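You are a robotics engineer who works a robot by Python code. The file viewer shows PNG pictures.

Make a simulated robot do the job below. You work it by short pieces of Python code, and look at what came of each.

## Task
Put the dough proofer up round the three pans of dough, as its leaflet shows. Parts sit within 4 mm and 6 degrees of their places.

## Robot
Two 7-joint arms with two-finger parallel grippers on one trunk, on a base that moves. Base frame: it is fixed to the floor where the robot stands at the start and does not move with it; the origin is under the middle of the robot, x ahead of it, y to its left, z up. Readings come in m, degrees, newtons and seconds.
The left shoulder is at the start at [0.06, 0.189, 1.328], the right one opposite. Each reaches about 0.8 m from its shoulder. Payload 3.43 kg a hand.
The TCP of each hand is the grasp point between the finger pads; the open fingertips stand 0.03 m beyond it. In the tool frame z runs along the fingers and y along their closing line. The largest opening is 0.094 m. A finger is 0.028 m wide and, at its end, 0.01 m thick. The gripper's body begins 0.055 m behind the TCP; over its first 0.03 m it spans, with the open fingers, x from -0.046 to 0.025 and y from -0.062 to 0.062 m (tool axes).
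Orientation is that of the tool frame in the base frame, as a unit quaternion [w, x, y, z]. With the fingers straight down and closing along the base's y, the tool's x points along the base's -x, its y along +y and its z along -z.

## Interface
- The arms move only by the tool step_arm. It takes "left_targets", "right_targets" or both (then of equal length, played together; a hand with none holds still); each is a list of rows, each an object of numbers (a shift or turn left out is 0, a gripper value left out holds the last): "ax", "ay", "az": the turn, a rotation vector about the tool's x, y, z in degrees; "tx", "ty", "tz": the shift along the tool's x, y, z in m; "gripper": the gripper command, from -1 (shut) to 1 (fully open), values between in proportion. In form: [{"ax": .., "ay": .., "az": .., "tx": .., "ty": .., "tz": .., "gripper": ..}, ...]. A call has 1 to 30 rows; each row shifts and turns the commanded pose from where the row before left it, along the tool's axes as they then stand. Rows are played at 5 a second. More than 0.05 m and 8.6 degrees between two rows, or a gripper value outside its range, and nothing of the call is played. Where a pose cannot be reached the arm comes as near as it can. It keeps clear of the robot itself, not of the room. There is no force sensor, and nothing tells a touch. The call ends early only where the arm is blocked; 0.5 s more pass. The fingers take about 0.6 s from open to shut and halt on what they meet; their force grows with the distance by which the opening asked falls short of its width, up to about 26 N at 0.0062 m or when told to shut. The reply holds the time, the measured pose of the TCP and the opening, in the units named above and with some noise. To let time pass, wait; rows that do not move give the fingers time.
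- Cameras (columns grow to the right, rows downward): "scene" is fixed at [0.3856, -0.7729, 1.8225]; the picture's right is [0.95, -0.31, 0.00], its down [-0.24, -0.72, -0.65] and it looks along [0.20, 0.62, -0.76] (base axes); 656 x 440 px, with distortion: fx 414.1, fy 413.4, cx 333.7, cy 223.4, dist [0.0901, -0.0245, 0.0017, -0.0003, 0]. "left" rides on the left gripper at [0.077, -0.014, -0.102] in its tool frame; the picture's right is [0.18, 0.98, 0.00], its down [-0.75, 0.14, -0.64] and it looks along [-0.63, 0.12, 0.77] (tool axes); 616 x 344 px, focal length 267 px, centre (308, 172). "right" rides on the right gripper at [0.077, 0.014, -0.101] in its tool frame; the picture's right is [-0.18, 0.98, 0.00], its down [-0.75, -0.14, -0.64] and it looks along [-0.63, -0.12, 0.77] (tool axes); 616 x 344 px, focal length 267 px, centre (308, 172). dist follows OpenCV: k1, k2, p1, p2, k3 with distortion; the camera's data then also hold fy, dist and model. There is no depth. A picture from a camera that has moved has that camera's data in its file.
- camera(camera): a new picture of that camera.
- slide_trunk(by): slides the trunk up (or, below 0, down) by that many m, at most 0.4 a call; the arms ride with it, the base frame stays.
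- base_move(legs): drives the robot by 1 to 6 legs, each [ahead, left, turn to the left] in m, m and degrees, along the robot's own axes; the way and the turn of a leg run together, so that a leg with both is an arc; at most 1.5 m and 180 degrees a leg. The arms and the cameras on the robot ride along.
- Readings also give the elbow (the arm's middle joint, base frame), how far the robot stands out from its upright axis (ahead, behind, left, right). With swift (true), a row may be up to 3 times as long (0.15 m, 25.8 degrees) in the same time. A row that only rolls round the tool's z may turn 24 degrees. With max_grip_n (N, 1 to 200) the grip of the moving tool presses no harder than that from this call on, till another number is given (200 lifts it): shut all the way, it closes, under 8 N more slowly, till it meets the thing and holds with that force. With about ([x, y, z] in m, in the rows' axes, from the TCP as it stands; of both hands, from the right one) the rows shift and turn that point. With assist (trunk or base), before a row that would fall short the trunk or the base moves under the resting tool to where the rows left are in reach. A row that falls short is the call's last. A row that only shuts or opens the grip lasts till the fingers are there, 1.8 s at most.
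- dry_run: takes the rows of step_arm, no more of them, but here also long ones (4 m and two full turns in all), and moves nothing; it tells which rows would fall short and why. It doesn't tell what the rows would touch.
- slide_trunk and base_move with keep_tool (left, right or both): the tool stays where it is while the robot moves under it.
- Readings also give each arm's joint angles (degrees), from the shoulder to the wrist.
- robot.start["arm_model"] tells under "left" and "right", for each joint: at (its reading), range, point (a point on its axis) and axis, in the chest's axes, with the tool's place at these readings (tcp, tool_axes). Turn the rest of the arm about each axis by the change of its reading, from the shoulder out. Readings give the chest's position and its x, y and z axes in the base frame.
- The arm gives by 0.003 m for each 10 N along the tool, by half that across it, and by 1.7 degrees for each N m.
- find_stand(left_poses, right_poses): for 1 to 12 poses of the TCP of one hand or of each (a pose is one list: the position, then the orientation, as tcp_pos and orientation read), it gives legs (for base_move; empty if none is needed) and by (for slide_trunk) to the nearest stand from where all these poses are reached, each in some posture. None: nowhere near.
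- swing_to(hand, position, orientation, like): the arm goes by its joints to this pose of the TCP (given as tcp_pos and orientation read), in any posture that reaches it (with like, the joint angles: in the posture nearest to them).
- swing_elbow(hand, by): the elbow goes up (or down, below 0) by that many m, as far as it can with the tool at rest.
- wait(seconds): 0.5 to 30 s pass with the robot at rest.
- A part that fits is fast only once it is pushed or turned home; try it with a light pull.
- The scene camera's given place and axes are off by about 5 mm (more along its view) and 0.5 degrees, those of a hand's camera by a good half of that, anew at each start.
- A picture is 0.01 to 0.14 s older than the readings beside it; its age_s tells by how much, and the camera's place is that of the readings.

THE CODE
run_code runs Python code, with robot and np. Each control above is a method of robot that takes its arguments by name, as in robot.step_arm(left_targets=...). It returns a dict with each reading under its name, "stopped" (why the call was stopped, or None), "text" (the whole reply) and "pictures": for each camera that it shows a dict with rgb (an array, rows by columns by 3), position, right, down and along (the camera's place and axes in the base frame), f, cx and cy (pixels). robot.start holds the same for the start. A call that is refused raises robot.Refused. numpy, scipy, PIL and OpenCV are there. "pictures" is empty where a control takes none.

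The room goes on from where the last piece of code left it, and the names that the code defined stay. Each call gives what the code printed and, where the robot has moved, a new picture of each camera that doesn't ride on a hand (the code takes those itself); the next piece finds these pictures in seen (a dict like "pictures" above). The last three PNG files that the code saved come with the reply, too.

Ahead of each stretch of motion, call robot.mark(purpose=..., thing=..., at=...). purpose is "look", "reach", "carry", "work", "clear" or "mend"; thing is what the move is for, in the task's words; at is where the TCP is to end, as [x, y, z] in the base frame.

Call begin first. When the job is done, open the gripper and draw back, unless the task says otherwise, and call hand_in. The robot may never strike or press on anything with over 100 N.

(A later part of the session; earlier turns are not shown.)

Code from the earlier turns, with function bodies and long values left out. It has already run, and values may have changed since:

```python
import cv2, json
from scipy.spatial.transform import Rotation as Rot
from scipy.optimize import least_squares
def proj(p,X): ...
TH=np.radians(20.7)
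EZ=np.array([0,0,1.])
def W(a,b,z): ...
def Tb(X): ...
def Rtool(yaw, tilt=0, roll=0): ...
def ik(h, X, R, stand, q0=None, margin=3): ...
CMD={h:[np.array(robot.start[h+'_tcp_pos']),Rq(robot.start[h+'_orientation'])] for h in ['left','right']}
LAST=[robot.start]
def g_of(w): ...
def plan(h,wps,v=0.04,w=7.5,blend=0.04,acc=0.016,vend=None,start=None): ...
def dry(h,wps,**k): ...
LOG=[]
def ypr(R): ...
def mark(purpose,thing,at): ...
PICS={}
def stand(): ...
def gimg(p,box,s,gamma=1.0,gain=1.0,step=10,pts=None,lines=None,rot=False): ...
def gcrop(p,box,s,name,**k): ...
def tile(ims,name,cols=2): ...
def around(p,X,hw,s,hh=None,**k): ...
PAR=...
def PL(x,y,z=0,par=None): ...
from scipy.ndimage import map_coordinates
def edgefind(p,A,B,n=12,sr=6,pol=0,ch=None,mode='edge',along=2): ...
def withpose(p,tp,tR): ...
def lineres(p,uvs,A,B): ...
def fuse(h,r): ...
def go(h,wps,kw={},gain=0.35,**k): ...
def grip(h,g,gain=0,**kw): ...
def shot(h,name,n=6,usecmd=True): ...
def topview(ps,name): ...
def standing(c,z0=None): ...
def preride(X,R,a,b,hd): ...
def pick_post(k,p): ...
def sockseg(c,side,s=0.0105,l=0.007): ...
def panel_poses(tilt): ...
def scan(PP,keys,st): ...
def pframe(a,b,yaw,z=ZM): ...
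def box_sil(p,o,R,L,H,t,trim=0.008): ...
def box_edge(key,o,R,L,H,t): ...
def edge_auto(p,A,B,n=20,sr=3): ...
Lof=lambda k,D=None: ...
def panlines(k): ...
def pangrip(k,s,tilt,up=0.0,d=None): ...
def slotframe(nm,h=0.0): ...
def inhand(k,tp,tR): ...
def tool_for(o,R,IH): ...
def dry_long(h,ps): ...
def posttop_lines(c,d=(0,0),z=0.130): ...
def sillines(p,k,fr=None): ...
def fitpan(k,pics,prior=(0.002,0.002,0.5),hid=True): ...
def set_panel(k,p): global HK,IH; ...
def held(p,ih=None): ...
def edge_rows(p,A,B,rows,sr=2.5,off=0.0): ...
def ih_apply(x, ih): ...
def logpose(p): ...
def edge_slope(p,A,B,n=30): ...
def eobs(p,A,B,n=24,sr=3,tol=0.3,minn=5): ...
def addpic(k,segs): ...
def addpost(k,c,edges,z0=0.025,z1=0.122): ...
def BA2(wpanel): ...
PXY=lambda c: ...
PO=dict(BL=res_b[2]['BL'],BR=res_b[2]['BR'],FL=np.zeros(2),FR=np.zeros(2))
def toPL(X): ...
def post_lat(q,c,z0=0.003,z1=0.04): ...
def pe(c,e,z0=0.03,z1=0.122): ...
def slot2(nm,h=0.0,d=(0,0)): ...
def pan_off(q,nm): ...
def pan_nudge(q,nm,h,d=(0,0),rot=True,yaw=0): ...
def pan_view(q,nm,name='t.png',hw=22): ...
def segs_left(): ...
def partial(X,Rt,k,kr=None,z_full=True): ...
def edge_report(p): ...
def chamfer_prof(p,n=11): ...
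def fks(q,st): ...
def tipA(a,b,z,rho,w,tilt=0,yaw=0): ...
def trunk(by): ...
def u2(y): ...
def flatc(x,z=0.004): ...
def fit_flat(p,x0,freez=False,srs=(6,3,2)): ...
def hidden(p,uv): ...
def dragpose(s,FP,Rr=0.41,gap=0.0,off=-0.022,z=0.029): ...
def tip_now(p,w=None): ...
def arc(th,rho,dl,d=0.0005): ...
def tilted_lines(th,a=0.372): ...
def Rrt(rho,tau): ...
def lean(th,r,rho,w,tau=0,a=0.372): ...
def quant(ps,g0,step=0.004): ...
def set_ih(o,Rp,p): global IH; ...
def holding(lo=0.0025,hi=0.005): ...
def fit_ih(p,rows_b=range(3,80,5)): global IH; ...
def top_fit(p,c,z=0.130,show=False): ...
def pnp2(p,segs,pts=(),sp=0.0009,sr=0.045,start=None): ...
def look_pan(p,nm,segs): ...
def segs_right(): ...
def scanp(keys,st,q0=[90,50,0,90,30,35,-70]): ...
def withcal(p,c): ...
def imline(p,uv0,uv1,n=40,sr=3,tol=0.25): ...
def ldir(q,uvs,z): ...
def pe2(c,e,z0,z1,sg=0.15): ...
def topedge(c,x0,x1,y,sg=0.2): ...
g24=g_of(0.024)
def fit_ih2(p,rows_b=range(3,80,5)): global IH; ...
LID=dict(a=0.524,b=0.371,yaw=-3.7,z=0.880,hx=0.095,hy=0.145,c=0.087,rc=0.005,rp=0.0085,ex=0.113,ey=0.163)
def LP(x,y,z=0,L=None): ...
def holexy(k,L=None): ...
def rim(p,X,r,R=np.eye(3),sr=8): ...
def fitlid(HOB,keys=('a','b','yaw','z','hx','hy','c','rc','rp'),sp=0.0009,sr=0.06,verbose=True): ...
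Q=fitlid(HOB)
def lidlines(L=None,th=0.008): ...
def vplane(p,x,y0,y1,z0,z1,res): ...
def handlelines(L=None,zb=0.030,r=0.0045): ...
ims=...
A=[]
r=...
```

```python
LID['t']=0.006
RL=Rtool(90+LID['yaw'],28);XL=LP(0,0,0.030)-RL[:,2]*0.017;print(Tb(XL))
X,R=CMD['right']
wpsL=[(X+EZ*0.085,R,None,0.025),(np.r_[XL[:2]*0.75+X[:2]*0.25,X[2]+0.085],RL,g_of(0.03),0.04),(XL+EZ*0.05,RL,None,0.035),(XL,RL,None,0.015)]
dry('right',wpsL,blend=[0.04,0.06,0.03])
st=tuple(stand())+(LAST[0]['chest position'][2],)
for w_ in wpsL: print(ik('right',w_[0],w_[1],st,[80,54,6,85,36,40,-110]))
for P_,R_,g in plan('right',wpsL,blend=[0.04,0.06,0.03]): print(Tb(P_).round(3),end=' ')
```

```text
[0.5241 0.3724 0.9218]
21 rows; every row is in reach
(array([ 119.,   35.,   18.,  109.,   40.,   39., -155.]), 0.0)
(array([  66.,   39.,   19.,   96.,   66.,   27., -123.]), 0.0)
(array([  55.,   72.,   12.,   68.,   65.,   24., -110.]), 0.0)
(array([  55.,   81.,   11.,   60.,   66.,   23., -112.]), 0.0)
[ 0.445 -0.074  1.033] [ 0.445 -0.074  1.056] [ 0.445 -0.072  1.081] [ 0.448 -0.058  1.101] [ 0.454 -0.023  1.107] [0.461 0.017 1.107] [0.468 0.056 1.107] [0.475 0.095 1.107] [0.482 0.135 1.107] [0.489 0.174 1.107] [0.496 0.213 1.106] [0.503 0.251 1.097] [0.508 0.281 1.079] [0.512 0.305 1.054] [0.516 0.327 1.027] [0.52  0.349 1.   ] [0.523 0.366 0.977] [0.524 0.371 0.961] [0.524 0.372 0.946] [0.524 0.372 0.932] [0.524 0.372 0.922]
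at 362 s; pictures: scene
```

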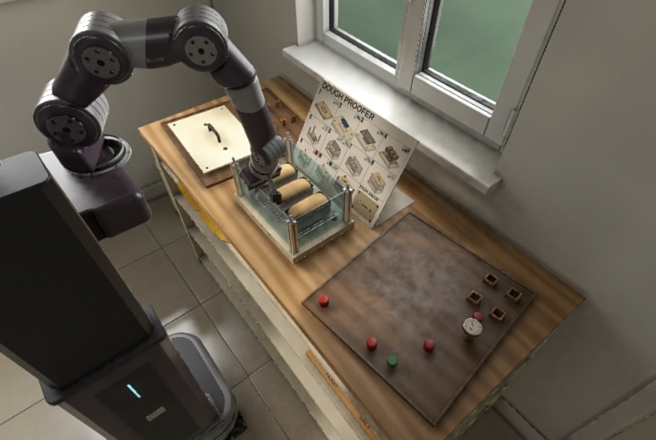

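```python
mark('clear','front panel',X+EZ*0.085)
grip('right',g24)
mark('reach','lid',XL)
go('right',wpsL,blend=[0.04,0.06,0.03])
p=shot('right','R123');q=withpose(p,*logpose(p))
def holelines(L=None,fr=None):
    out=[]
    for k in('FL','FR','BL','BR','CL','CR'):
        x,y,r=holexy(k);out.append([LP(x+r*np.cos(t),y+r*np.sin(t),0,L) for t in np.linspace(0,6.284,17)])
    return out
gcrop(q,(0,0,616,260),3,'a.png',lines=handlelines()+holelines()[0:1]+holelines()[2:3]+holelines()[4:5])
S=shot('scene','S123');gcrop(S,(210,110,380,280),7,'b.png')
```

```text
right t 362.9 stop None tcp [ 0.4454 -0.074   1.0229] [90.2  27.8  -0.16] err mm [0.2 0.  1.2] deg [-0.02 -0.16 -0.  ] w 0.0233 q [118, 42, 34, 94, 47, 34, -163]
right t 367.5 stop None tcp [0.5243 0.3712 0.9215] [86.21 27.99  0.01] err mm [ 0.2 -1.2 -0.3] deg [-0.01  0.01 -0.1 ] w 0.0296 q [54, 79, 14, 58, 67, 23, -112]
at 367 s; pictures: scene, a.png, b.png
```

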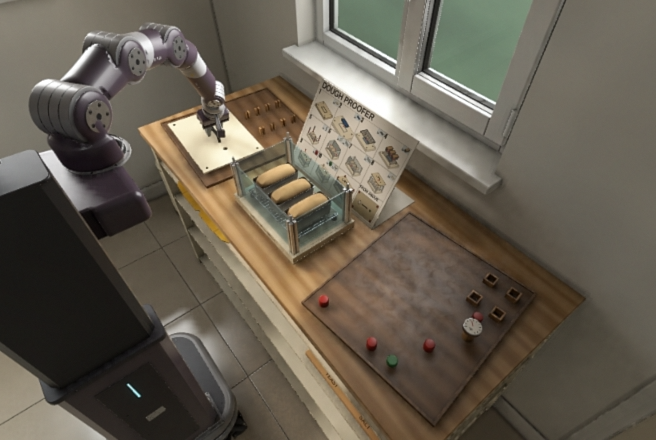

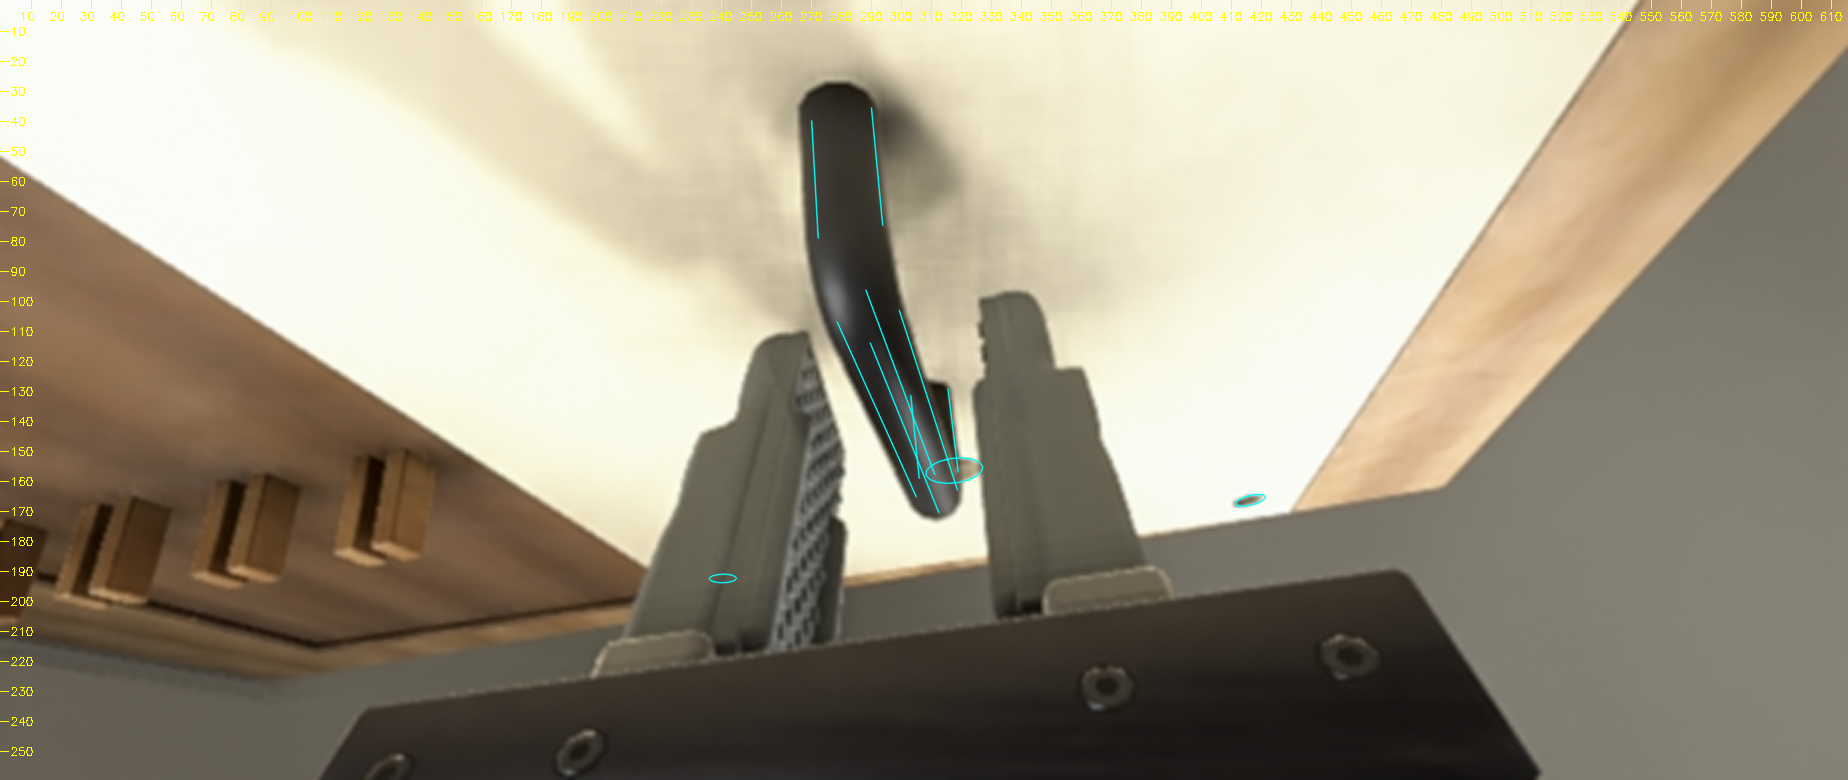

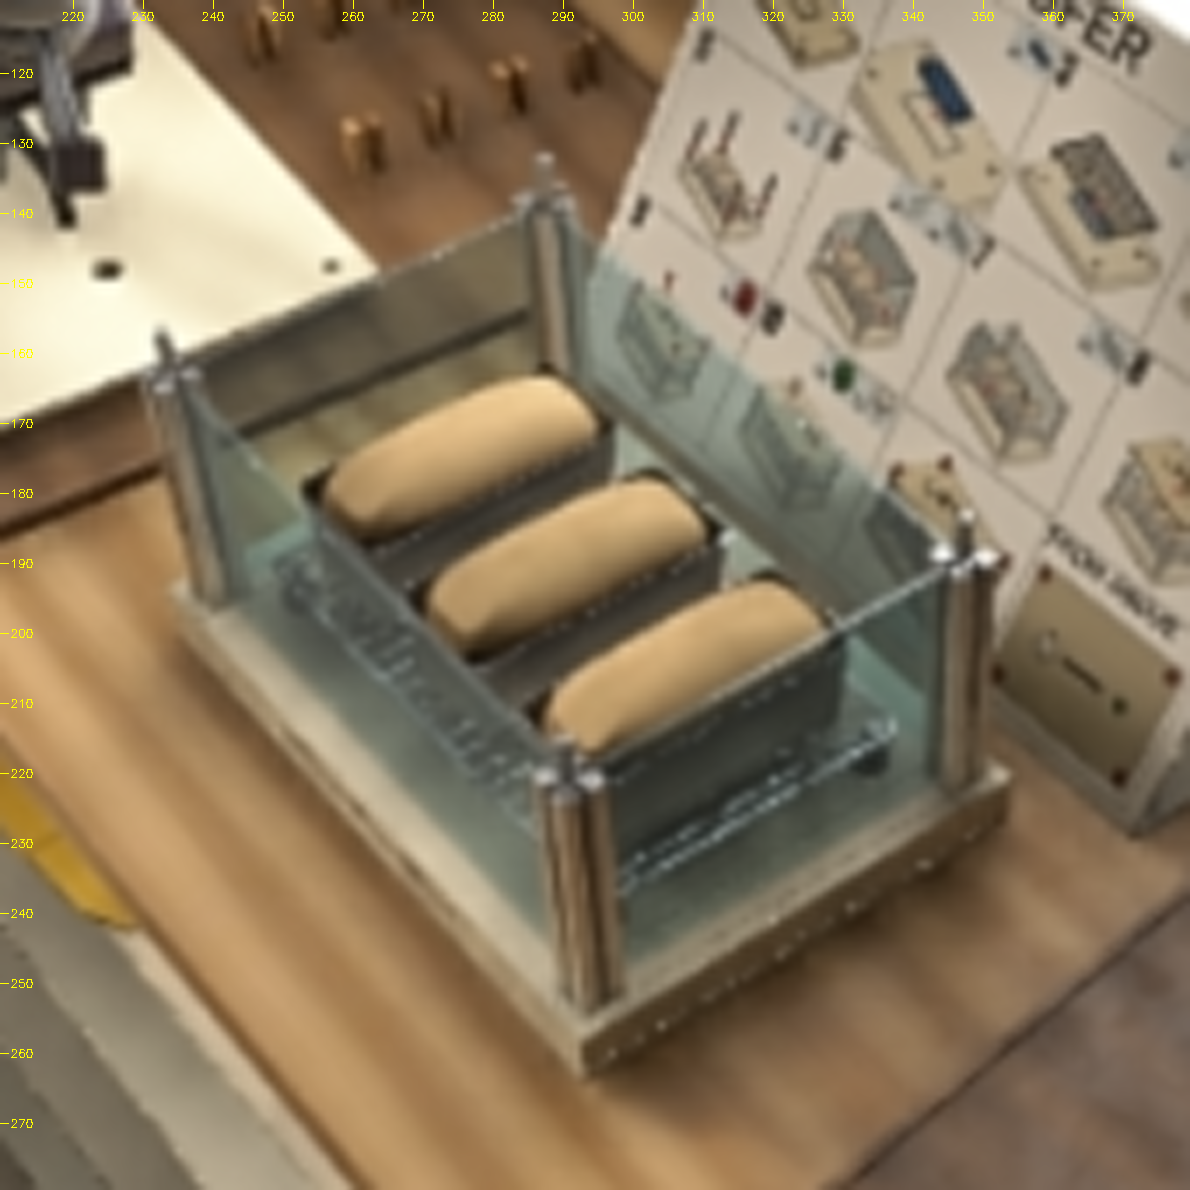

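```python
SP=shot('scene','SPIN',n=24)
def lidsegs(L=None):
    L=L or LID;ex,ey=L['ex'],L['ey']
    return [((ex,-0.03),(ex,0.145)),((-ex,-0.045),(-ex,0.155)),((-0.108,ey),(-0.075,ey)),((0.005,ey),(0.04,ey))]
q=withpose(PICS['R123'],*logpose(PICS['R123']))
for A,B in lidsegs():
    o=edgefind(q,LP(*A),LP(*B),n=14,sr=4,along=1.5);print(proj(q,[LP(*A),LP(*B)]).round(0).tolist(),' '.join(f'{x[2]:.1f}({x[1]:.0f})' for x in o))
grip('right',-1);holding(0.006,0.012)
pc=shot('right','R124')
mark('carry','lid',PL(0,0,0.166)-Rtool(90.19,28)[:,2]*0.017)
X,R=CMD['right'];go('right',[(X+EZ*0.03,R,None,0.01)],acc=0.005,gain=0);holding(0.006,0.012)
p=shot('right','R125');tile([gimg(pc,(0,0,616,250),2.8),gimg(p,(0,0,616,250),2.8)],'a.png',1)
```

```text
[[75.0, 99.0], [225.0, 195.0]] -1.0(57) -0.9(59) -0.9(62) -0.8(63) -0.8(65) -0.8(65) -0.7(61) -0.6(56) -0.6(54) -0.6(57) -0.6(54) -0.6(52) -3.0(0) -2.0(1)
[[572.0, -37.0], [432.0, 167.0]] -0.7(43) -0.7(36) -0.6(37) -0.7(41) -0.6(34) -0.7(32) -0.7(32) -0.7(29) -0.7(27) -0.6(30) -0.7(28) -0.6(25)
[[425.0, 171.0], [394.0, 175.0]] 0.3(56) 0.3(59) 0.2(59) 0.4(56) 0.3(59) 0.3(57) 0.4(56) 0.4(58) 0.4(56) 0.5(57) 0.5(56) 0.5(55) 0.6(56) 0.6(54)
[[322.0, 186.0], [292.0, 190.0]] 0.0(32) 0.2(33) 0.1(42) 0.0(45) 0.2(45) 0.1(47) 0.0(41) 0.1(36) 0.0(35) 2.8(34) 2.8(33) 2.9(33) 2.9(34) 0.0(30)
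right t 368.6 stop None tcp [0.5244 0.3709 0.9213] [86.1  27.97  0.18] err mm [ 0.2 -0.7 -0.3] deg [-0.01  0.16 -0.12] w 0.0114 q [54, 79, 14, 58, 67, 23, -112]
right t 370.1 stop None tcp [0.5254 0.3716 0.9516] [86.14 27.87  0.16] err mm [ 1.2  0.  -0.1] deg [-0.12  0.15 -0.08] w 0.0114 q [54, 73, 15, 63, 66, 23, -111]
at 370 s; pictures: scene, a.png
```

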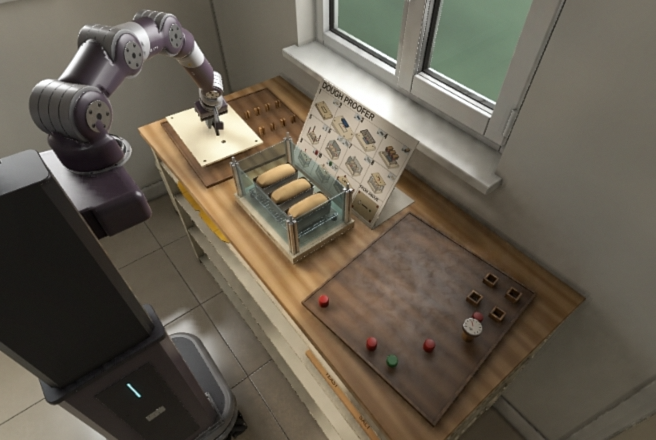

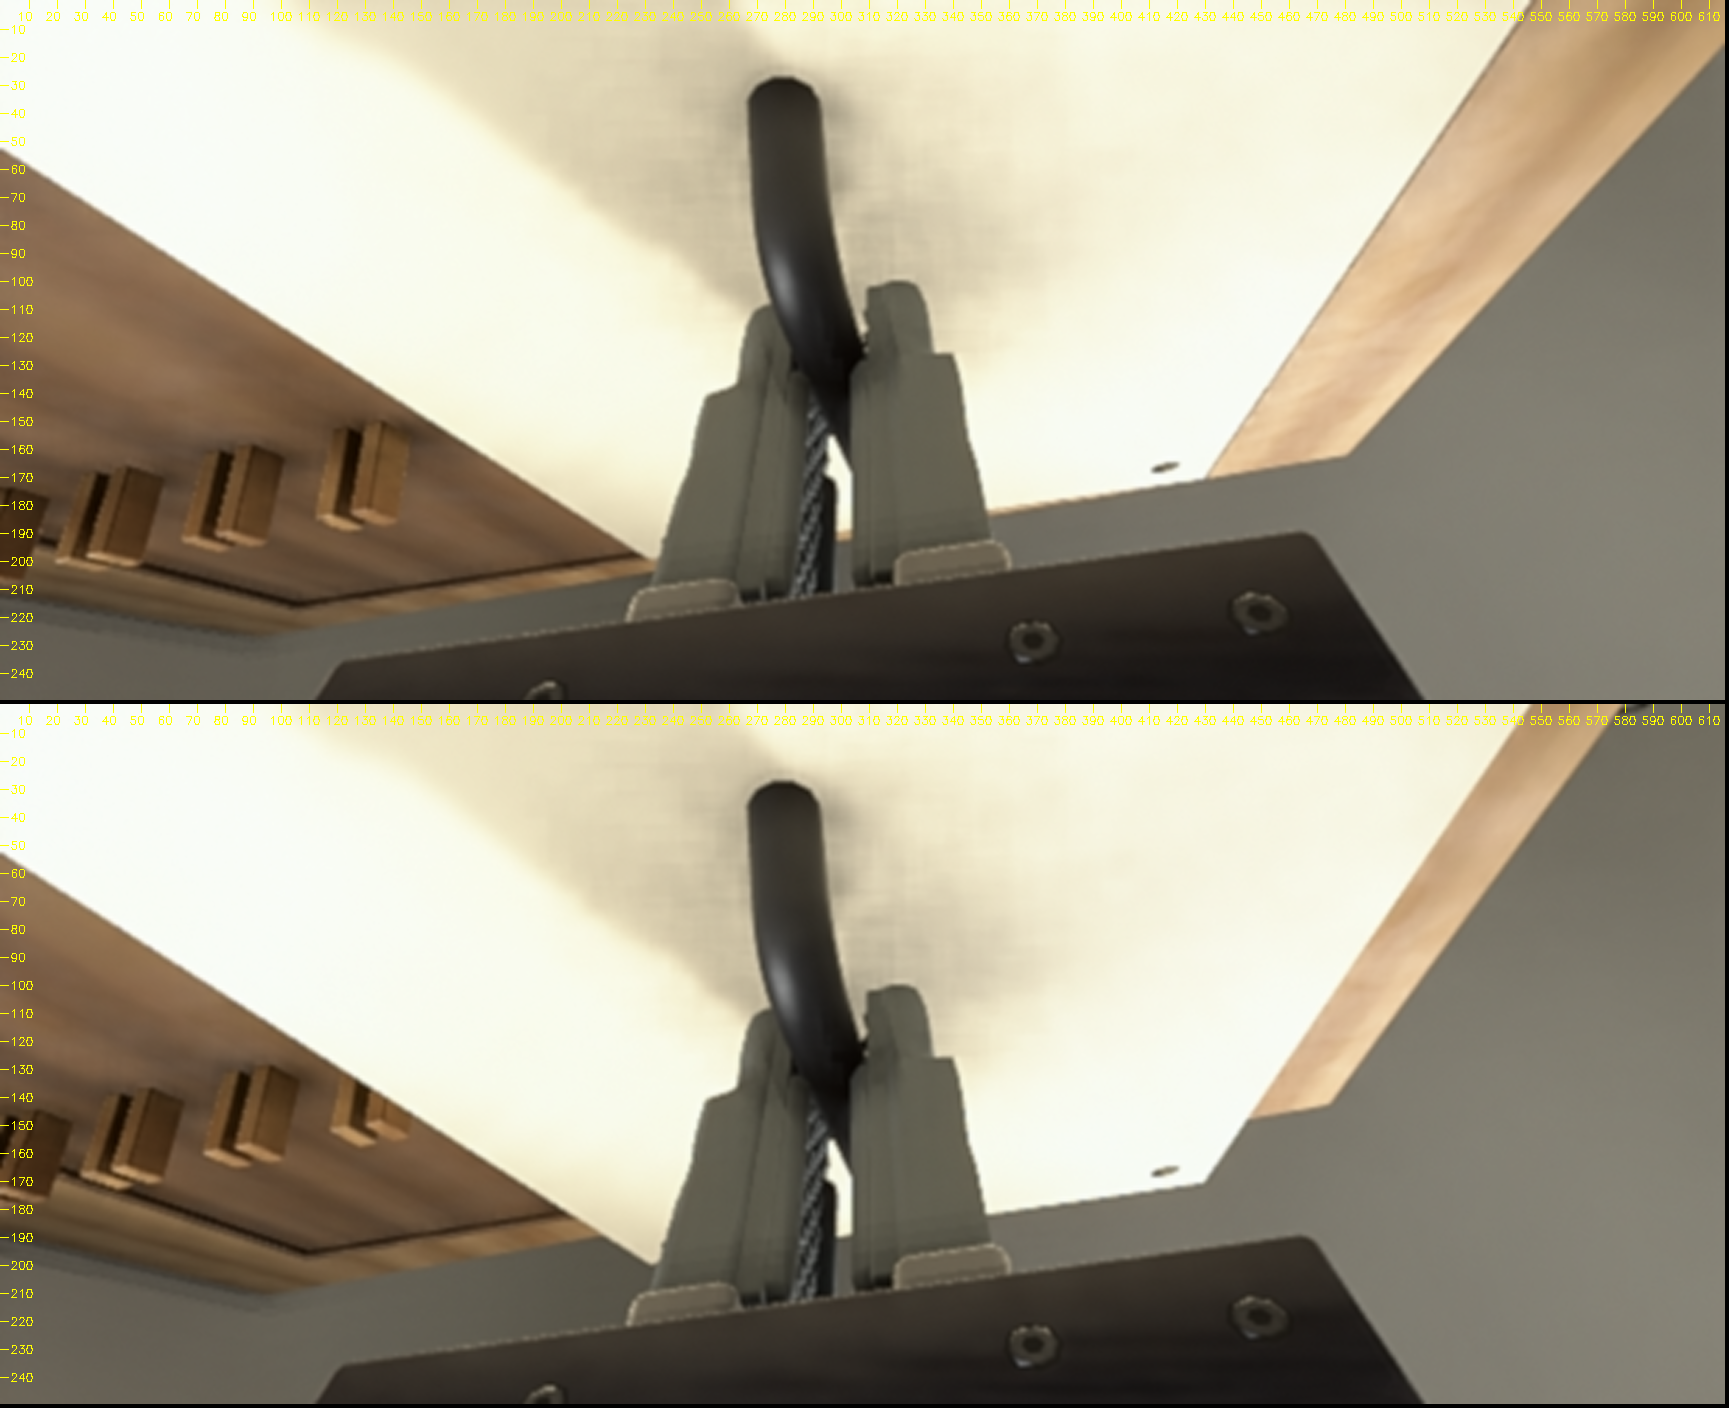

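```python
def lidframe(L=None):
    L=L or LID;return LP(0,0,0,L),Rot.from_euler('z',np.degrees(TH)+L['yaw'],degrees=True).as_matrix()
tp,tR=logpose(PICS['R124']);o,R=lidframe();IL0=(tR.T@(o-tp),tR.T@R)
def il_apply(x,il): return il[0]+il[1]@x[:3],il[1]@Rot.from_rotvec(x[3:6]).as_matrix()
def fit_il(p,il,sp=(0.002,0.002,0.001),sr=(0.1,0.1,0.3),verbose=True):
    ex,ey=0.113,0.163;segs=[((ex,-0.06),(ex,0.15),1),((-ex,-0.02),(-ex,0.155),1),((-0.108,ey),(-0.04,ey),1)]
    o,R=held(p,il);P3=lambda o,R,xy:o+R@np.r_[xy,0]
    OB=[(A,B,eobs(p,P3(o,R,A),P3(o,R,B),n=30,sr=3)) for A,B,_ in segs];OB=[x for x in OB if x[2]]
    Ph=rim(p,P3(o,R,(-0.095,0.145)),0.005,R,sr=3)
    def f(x,det=False):
        o,R=held(p,il_apply(x,il));out=[x[:3]/np.array(sp),x[3:6]/np.radians(sr),[(x[6]-0.3)/0.3]];rep=[]
        for A,B,uv in OB:
            r_=lineres(p,uv,P3(o,R,A),P3(o,R,B));sg=np.sign(lineres(p,proj(p,[o]),P3(o,R,A),P3(o,R,B))[0]);r_=-sg*r_-x[6]
            out+=[(r_-r_.mean())/(0.1*np.sqrt(len(r_)/4)),[r_.mean()/0.1]];rep.append((len(uv),round(r_.mean(),2),round(r_.std(),2)))
        if Ph is not None:
            ring=proj(p,[P3(o,R,(-0.095+0.005*np.cos(t),0.145+0.005*np.sin(t))) for t in np.linspace(0,6.283,24,endpoint=False)]);e=(Ph.max(0)+Ph.min(0))/2-(ring.max(0)+ring.min(0))/2;out.append(e/np.array([0.25,0.15]));rep.append(e.round(2))
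        return rep if det else np.concatenate(out)
    s=least_squares(f,np.r_[np.zeros(6),0.3],x_scale=[0.001]*6+[0.3]);sd=np.sqrt(np.diag(np.linalg.inv(s.jac.T@s.jac)))
    if verbose: print('mm',(s.x[:3]*1000).round(2),'deg',np.degrees(s.x[3:6]).round(3),'bias',s.x[6].round(2),'sd',(sd[:3]*1000).round(2),np.degrees(sd[3:6]).round(3),f(s.x,True))
    return il_apply(s.x,il)
IL_=fit_il(PICS['R124'],IL0);IL=fit_il(PICS['R125'],IL0)
o,R=held(withpose(PICS['R124'],tp,tR),IL);print(Tb(o),np.degrees(Rot.from_matrix(R).as_rotvec())-[0,0,np.degrees(TH)])
PIN={c:PL(*(PXY(c)+PO[c]),0.152) for c in('FL','FR','BL','BR')}
pl=lambda c:[[PIN[c]+W(np.cos(t),np.sin(t),0)*0.004 for t in np.linspace(0,6.284,13)]]+posttop_lines(c,PO[c])
tile([around(SP,PIN[c]-EZ*0.01,10,22) for c in PIN]+[around(SP,PIN[c]-EZ*0.01,10,22,lines=pl(c)) for c in PIN],'a.png',4)
```

```text
mm [0.1  1.83 0.1 ] deg [-0.091 -0.206 -0.093] bias 0.37 sd [0.19 0.61 0.12] [0.046 0.082 0.038] [(30, np.float64(-0.01), np.float64(0.06)), (30, np.float64(-0.1), np.float64(0.08)), (28, np.float64(0.12), np.float64(0.2)), array([ 0.27, -0.13])]
mm [ 0.61 -0.39  0.29] deg [-0.011 -0.002 -0.042] bias 0.25 sd [0.19 0.6  0.12] [0.046 0.081 0.038] [(30, np.float64(0.0), np.float64(0.07)), (30, np.float64(0.01), np.float64(0.06)), (30, np.float64(-0.02), np.float64(0.08)), array([-0.06,  0.03])]
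[0.5252 0.3799 0.8771] [-0.0106 -0.0035 -3.7311]
at 370 s; pictures: a.png
```

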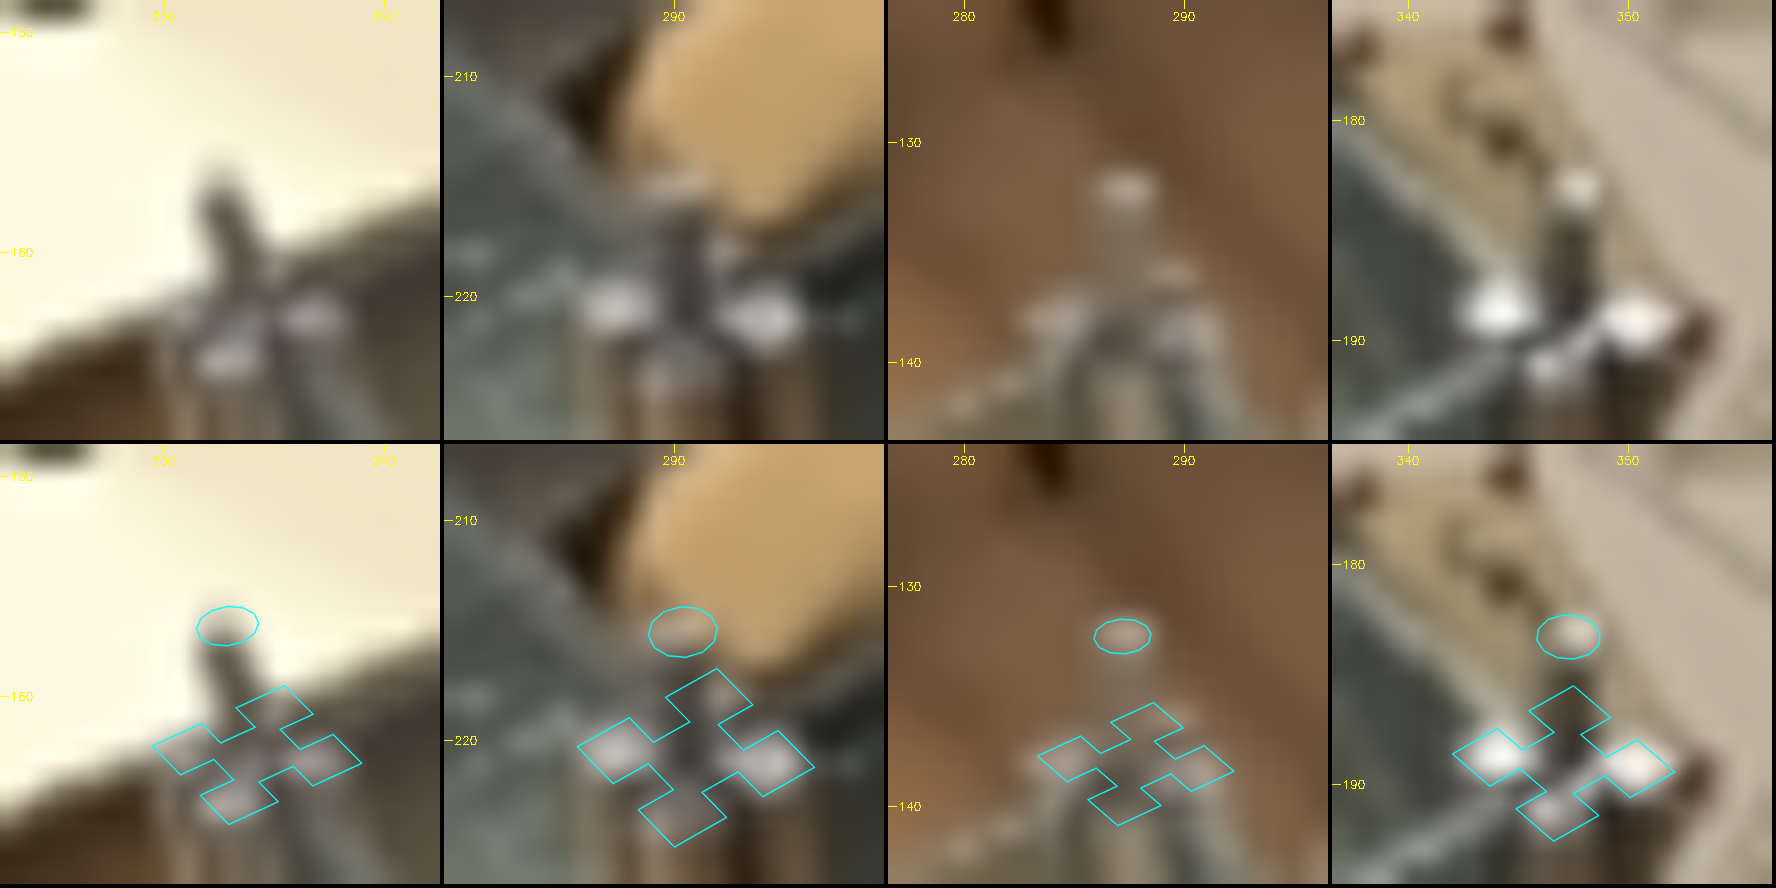

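```python
PC=np.mean([PIN[c] for c in PIN],0)
def lidtarget(h,d=(0,0),dyaw=0):
    """h: underside of the lid above the post tops"""
    R=Rot.from_euler('z',np.degrees(TH)+np.degrees(PAR['plate'][3])+dyaw,degrees=True).as_matrix();return np.r_[PC[:2],PL(0,0,0.130)[2]+h+0.006]+W(*d,0),R
XA,RA=tool_for(*lidtarget(0.040),IL);XB_,RB_=tool_for(*lidtarget(0.026),IL);print(Tb(XA),ypr(RA))
X,R=CMD['right'];Xup=X+W(0.002,-0.05,0);Xup[2]=XA[2]+0.003
wps=[(Xup,R,None,0.025),(XA,RA,None,0.035),(XB_,RB_,None,0.008)]
dry('right',wps,blend=[0.06,0.007],acc=0.008)
for P_,R_,g in plan('right',wps,blend=[0.06,0.007],acc=0.008): o=P_+R_@IL[0];print((Tb(o)-[0,0.163,0.006]).round(3),end=' ')
```

```text
[ 0.5407 -0.0988  1.1028] [90.13 28.    0.01]
23 rows; every row is in reach
[0.525 0.215 0.908] [0.525 0.211 0.921] [0.526 0.204 0.942] [0.526 0.196 0.965] [0.526 0.189 0.989] [0.527 0.181 1.011] [0.527 0.167 1.032] [0.528 0.147 1.047] [0.529 0.117 1.055] [0.53  0.083 1.055] [0.531 0.049 1.055] [0.532 0.014 1.054] [ 0.533 -0.02   1.054] [ 0.534 -0.054  1.054] [ 0.536 -0.088  1.054] [ 0.537 -0.122  1.053] [ 0.538 -0.156  1.053] [ 0.539 -0.19   1.053] [ 0.54  -0.218  1.053] [ 0.541 -0.238  1.052] [ 0.541 -0.251  1.051] [ 0.541 -0.253  1.044] [ 0.541 -0.253  1.038]
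at 370 s; pictures: scene
```

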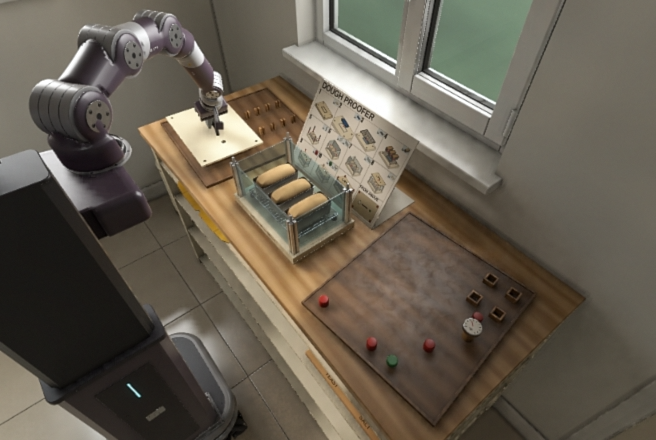

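```python
go('right',wps,blend=[0.06,0.007],acc=0.008);holding(0.006,0.012)
p=shot('right','R126');IL2=fit_il(p,IL0);S=shot('scene','S126',n=24)
def lid_off(o,R):
    so,sR=lidtarget(0);print('lid off mm',(Tb(o-so)*1000).round(2),'turn',np.degrees(Rot.from_matrix(sR.T@R).as_rotvec()).round(2))
q=withpose(p,*logpose(p));lid_off(*held(q,IL2))
def lid_model(o,R,t=0.006):
    P3=lambda x,y,z=0:o+R@np.array([x,y,z]);out=[[P3(sx*0.113,sy*0.163,z) for sx,sy in[(1,1),(1,-1),(-1,-1),(-1,1),(1,1)]] for z in(0,)]
    for k in('FL','FR','BL','BR','CL','CR'):
        x,y,r=holexy(k);out.append([P3(x+r*np.cos(t),y+r*np.sin(t)) for t in np.linspace(0,6.284,17)])
    return out
gcrop(S,(215,115,370,240),10,'a.png',lines=lid_model(*held(q,IL2)));gcrop(p,(0,0,616,300),2.8,'b.png')
```

```text
right t 375.8 stop None tcp [ 0.5401 -0.0968  1.09  ] [90.43 27.9  -0.2 ] err mm [-0.6  2.   1.2] deg [-0.1  -0.19  0.19] w 0.0114 q [115, 45, 23, 79, 33, 51, -141]
mm [ 0.53 -0.44  0.25] deg [-0.009 -0.046 -0.162] bias 0.27 sd [0.18 0.6  0.12] [0.046 0.081 0.038] [(30, np.float64(0.01), np.float64(0.09)), (30, np.float64(0.02), np.float64(0.04)), (30, np.float64(-0.03), np.float64(0.08)), array([-0.09,  0.03])]
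lid off mm [-0.61  1.86 27.12] turn [-0.1  -0.23  0.07]
at 376 s; pictures: scene, a.png, b.png
```

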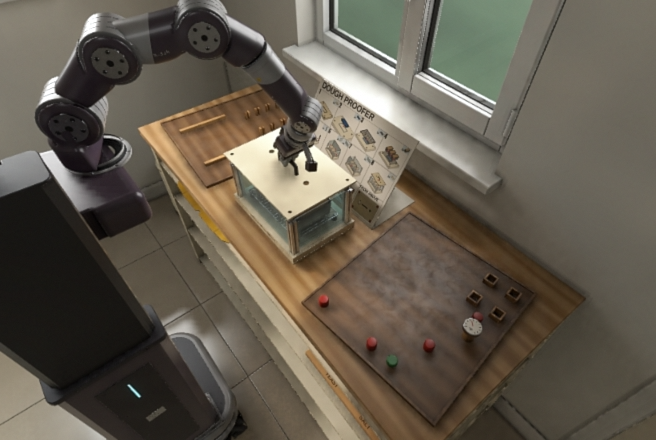

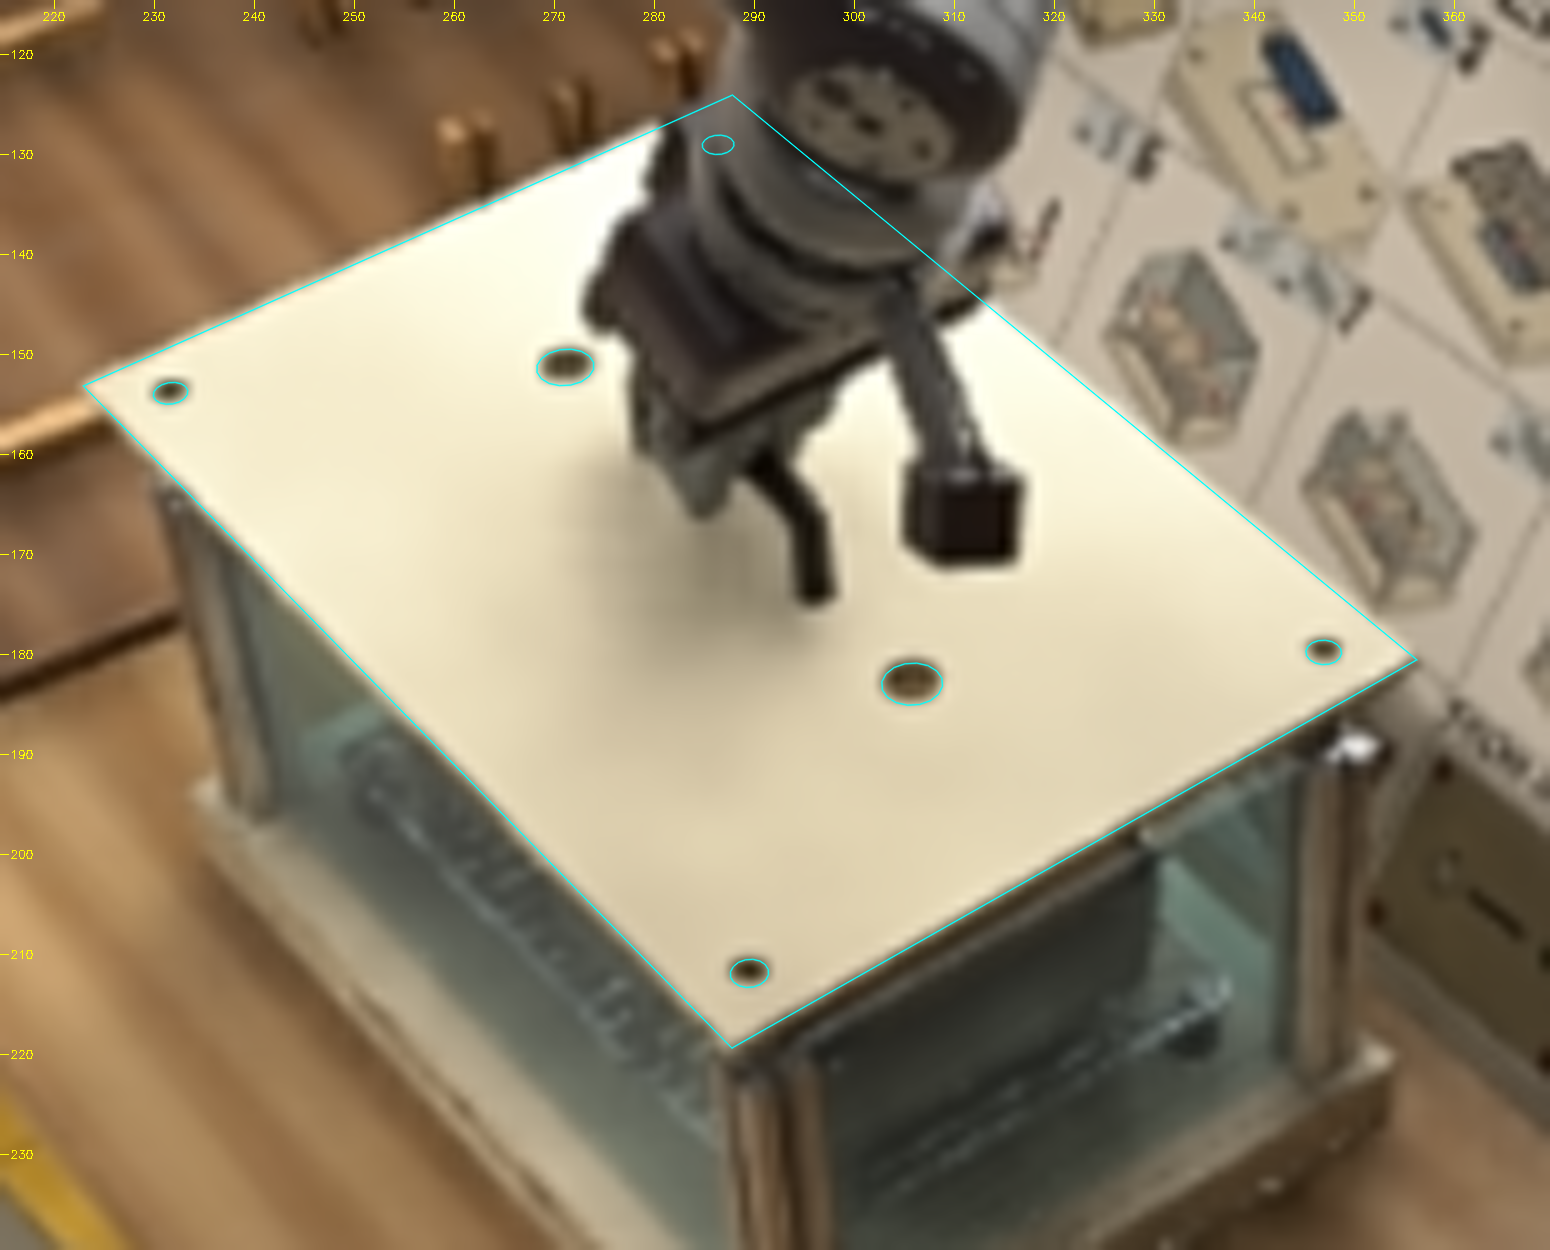

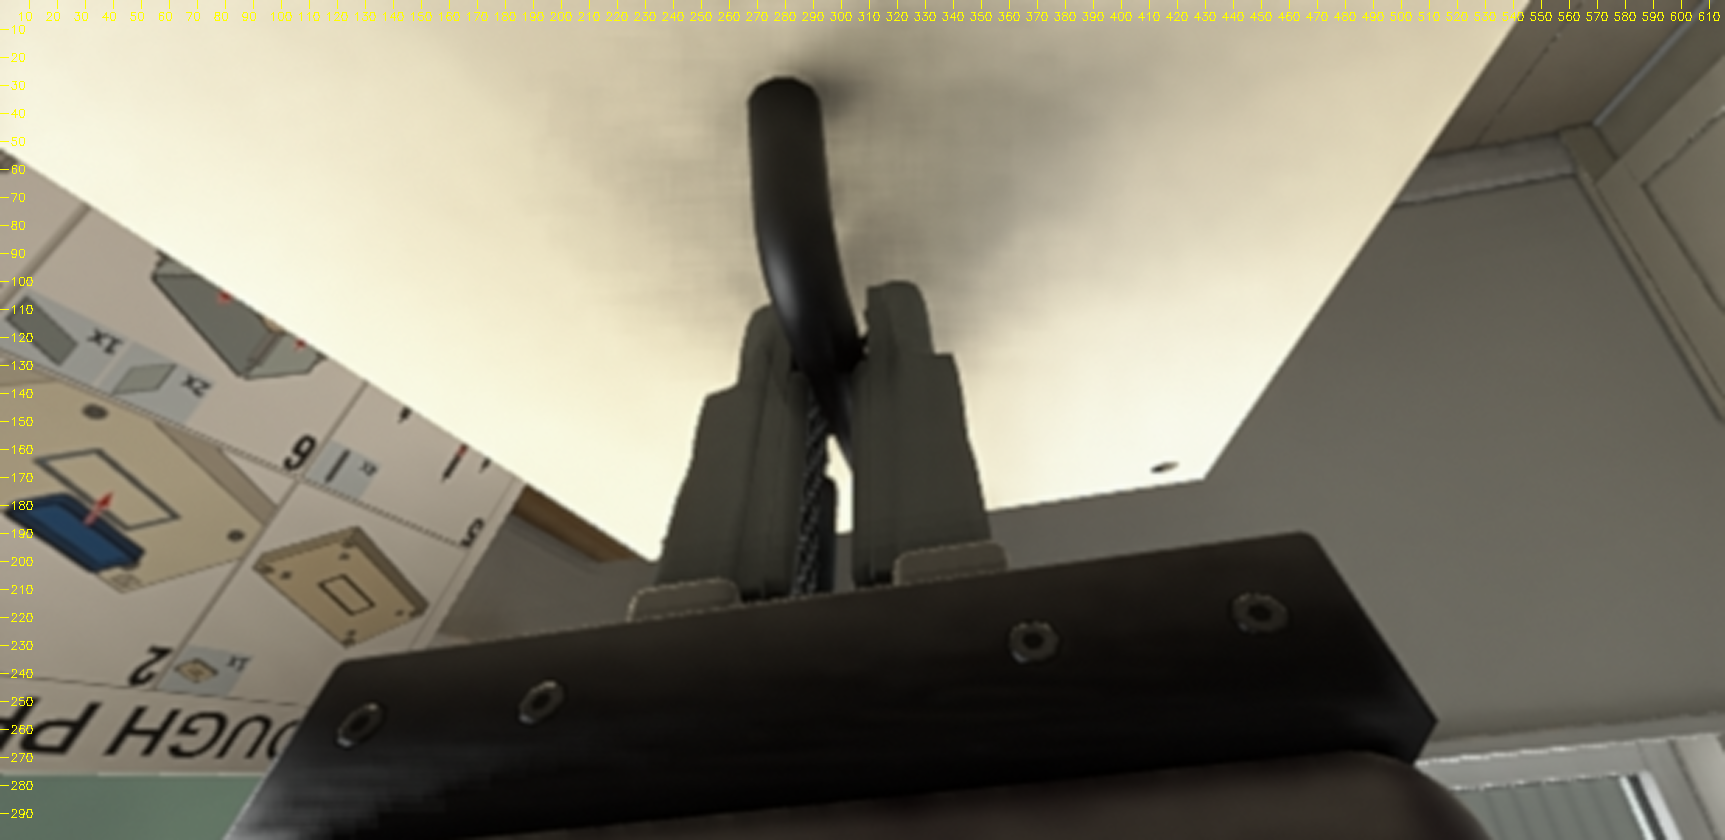

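```python
def scene_lid(S,o,R,sp=(0.001,0.001,0.0009),sr=(0.08,0.08,0.07),holes=('FL','FR','BR','CL','CR')):
    ex,ey=0.113,0.163;segs=[((-ex,-0.15),(-ex,0.15)),((-0.105,-ey),(0.105,-ey)),((-0.105,ey),(0.07,ey)),((ex,-0.15),(ex,0.0))]
    P3=lambda o,R,xy:o+R@np.r_[xy,0]
    OB=[(A,B,eobs(S,P3(o,R,A),P3(o,R,B),n=40,sr=2,tol=0.2)) for A,B in segs];OB=[x for x in OB if x[2]]
    H=[(k,rim(S,P3(o,R,holexy(k)[:2]),holexy(k)[2],R,sr=3)) for k in holes];H=[x for x in H if x[1] is not None]
    mk=lambda x:(o+W(*x[:3]),R@Rot.from_rotvec(x[3:6]).as_matrix())
    def f(x,det=False):
        o_,R_=mk(x);out=[x[:3]/np.array(sp),x[3:6]/np.radians(sr),[(x[6]-0.1)/0.3]];rep=[]
        for A,B,uv in OB:
            r_=lineres(S,uv,P3(o_,R_,A),P3(o_,R_,B));sg=np.sign(lineres(S,proj(S,[o_]),P3(o_,R_,A),P3(o_,R_,B))[0]);r_=-sg*r_-x[6]
            out+=[(r_-r_.mean())/(0.1*np.sqrt(len(r_)/4)),[r_.mean()/0.12]];rep.append((len(uv),float(round(r_.mean(),2)),float(round(r_.std(),2))))
        for k,P in H: e=(P.max(0)+P.min(0))/2-proj(S,P3(o_,R_,holexy(k)[:2]))[0];out.append(e/0.15);rep.append((k,e.round(2).tolist()))
        return rep if det else np.concatenate(out)
    s=least_squares(f,np.r_[np.zeros(6),0.1],x_scale=[0.001]*6+[0.3]);sd=np.sqrt(np.diag(np.linalg.inv(s.jac.T@s.jac)))
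    print('dev mm',(s.x[:3]*1000).round(2),'deg',np.degrees(s.x[3:6]).round(3),'bias',s.x[6].round(2),'sd',(sd[:3]*1000).round(2),np.degrees(sd[3:6]).round(3),f(s.x,True))
    return mk(s.x)
oS,RS=scene_lid(S,*held(q,IL2));lid_off(oS,RS)
# pins in the reference picture: bright corner blobs of the post tops
def post_off(S,c):
    X=PL(*(PXY(c)+PO[c]),0.13);out=[]
    for e in[(-0.0063,0.0063),(0.0063,-0.0063)]:
        u=proj(S,PL(*(PXY(c)+PO[c]+e),0.13))[0];g=np.mgrid[-1.5:1.51:0.1,-1.5:1.51:0.1].reshape(2,-1).T;im=cv2.GaussianBlur(S['rgb'][...,2].astype(np.float32),(0,0),0.7)
        v=map_coordinates(im,[u[1]+g[:,1],u[0]+g[:,0]],order=3);out.append(g[v.argmax()].round(2).tolist())
    return out
for c in PIN: print(c,post_off(SP,c))
# leaflet as a second reference
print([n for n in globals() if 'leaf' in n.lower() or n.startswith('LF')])
```

```text
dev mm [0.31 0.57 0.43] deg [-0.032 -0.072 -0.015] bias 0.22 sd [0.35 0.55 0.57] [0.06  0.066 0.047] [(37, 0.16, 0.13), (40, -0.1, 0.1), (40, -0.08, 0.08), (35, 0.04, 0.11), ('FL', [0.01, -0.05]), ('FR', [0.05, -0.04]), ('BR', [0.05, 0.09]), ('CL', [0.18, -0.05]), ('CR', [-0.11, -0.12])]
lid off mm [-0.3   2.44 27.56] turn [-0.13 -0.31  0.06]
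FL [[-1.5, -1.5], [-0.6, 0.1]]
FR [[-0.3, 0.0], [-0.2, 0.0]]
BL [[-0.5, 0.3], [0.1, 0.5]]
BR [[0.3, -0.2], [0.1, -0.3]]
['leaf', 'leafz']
at 376 s; pictures: none, as the robot has not moved
```

```python
def lid_nudge(o,R,h,k=0.85,kr=0.7):
    so,sR=lidtarget(h);d=so-o;d[:2]*=k;dR=Rot.from_rotvec(Rot.from_matrix(sR@R.T).as_rotvec()*kr).as_matrix()
    X,Rt=CMD['right'];oc=X+Rt@IL2[0];return oc+d-dR@Rt@IL2[0],dR@Rt
oq,Rq_=held(q,IL2);om=0.7*oS+0.3*oq;Rm=Rot.from_matrix([RS,Rq_]).mean().as_matrix()
X,R=lid_nudge(om,Rm,0.0242,k=0.95)
go('right',[(X,R,None,0.0015)],acc=0.003,gain=0);holding(0.006,0.012)
p=shot('right','R127');IL2=fit_il(p,IL0);S=shot('scene','S127',n=24);q=withpose(p,*logpose(p));lid_off(*held(q,IL2))
oS,RS=scene_lid(S,*held(q,IL2));lid_off(oS,RS)
```

```text
right t 376.9 stop None tcp [ 0.541  -0.0999  1.0875] [90.16 28.17  0.36] err mm [ 0.2 -0.2  1.1] deg [0.1  0.12 0.24] w 0.0114 q [116, 46, 22, 78, 33, 52, -141]
mm [ 0.54 -0.47  0.26] deg [-0.007 -0.039 -0.15 ] bias 0.27 sd [0.18 0.6  0.12] [0.046 0.081 0.038] [(30, np.float64(0.01), np.float64(0.1)), (30, np.float64(0.01), np.float64(0.05)), (30, np.float64(-0.02), np.float64(0.08)), array([-0.06,  0.02])]
lid off mm [-0.07 -1.09 24.68] turn [0.17 0.27 0.09]
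dev mm [0.78 0.82 0.68] deg [-0.062 -0.093 -0.001] bias 0.22 sd [0.35 0.55 0.57] [0.06  0.066 0.047] [(35, 0.17, 0.13), (40, -0.1, 0.08), (40, -0.05, 0.07), (35, 0.0, 0.11), ('FL', [0.06, 0.06]), ('FR', [0.02, -0.01]), ('BR', [0.04, -0.05]), ('CL', [0.13, -0.02]), ('CR', [0.01, -0.18])]
lid off mm [ 0.71 -0.27 25.35] turn [0.11 0.18 0.09]
at 377 s; pictures: scene
```

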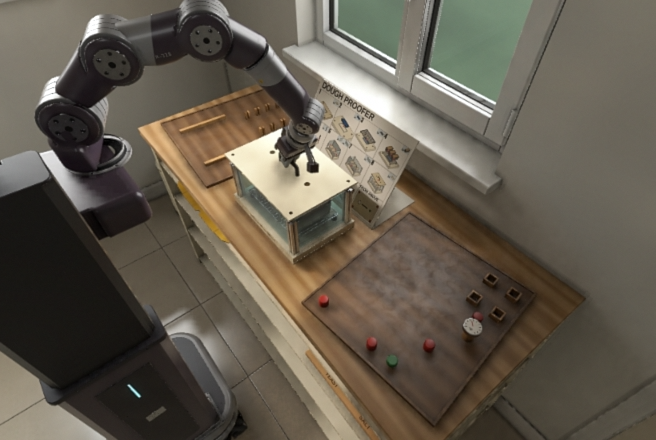

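```python
oq,Rq_=held(q,IL2);om=0.8*oS+0.2*oq;Rm=Rot.from_matrix([RS,Rq_]).mean().as_matrix()
X,R=lid_nudge(om,Rm,0.0232,k=0.8,kr=0.4)
go('right',[(X,R,None,0.0015),(X-EZ*0.0052,R,None,0.0015)],acc=0.003,blend=0.0005,gain=0);holding(0.006,0.012)
p=shot('right','R128');IL2=fit_il(p,IL0);S=shot('scene','S128',n=24);q=withpose(p,*logpose(p));lid_off(*held(q,IL2))
oS,RS=scene_lid(S,*held(q,IL2));lid_off(oS,RS)
tile([around(S,PIN[c],10,22) for c in('FL','FR','BR')]+[gimg(p,(400,152,430,178),14)],'a.png',4)
```

```text
right t 378.2 stop None tcp [ 0.5421 -0.1008  1.0784] [90.19 28.2   0.29] err mm [ 1.8 -1.5 -0.7] deg [0.19 0.15 0.26] w 0.0114 q [116, 47, 23, 78, 33, 51, -141]
mm [ 0.61 -0.45  0.3 ] deg [-0.005 -0.012 -0.138] bias 0.23 sd [0.18 0.59 0.12] [0.046 0.08  0.038] [(30, np.float64(0.01), np.float64(0.08)), (30, np.float64(0.04), np.float64(0.06)), (23, np.float64(-0.05), np.float64(0.14)), array([-0.17,  0.06])]
lid off mm [ 1.18 -1.9  15.65] turn [0.21 0.24 0.09]
dev mm [-0.83  1.83  1.24] deg [-0.024 -0.049 -0.007] bias 0.29 sd [0.35 0.55 0.58] [0.06  0.067 0.047] [(35, 0.22, 0.15), (40, -0.11, 0.12), (40, 0.01, 0.13), (40, -0.09, 0.16), ('FL', [0.12, -0.18]), ('FR', [0.07, 0.07]), ('BR', [0.1, -0.26]), ('CL', [0.08, 0.04]), ('CR', [-0.04, 0.02])]
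lid off mm [ 0.35 -0.07 16.9 ] turn [0.18 0.19 0.08]
at 378 s; pictures: scene, a.png
```

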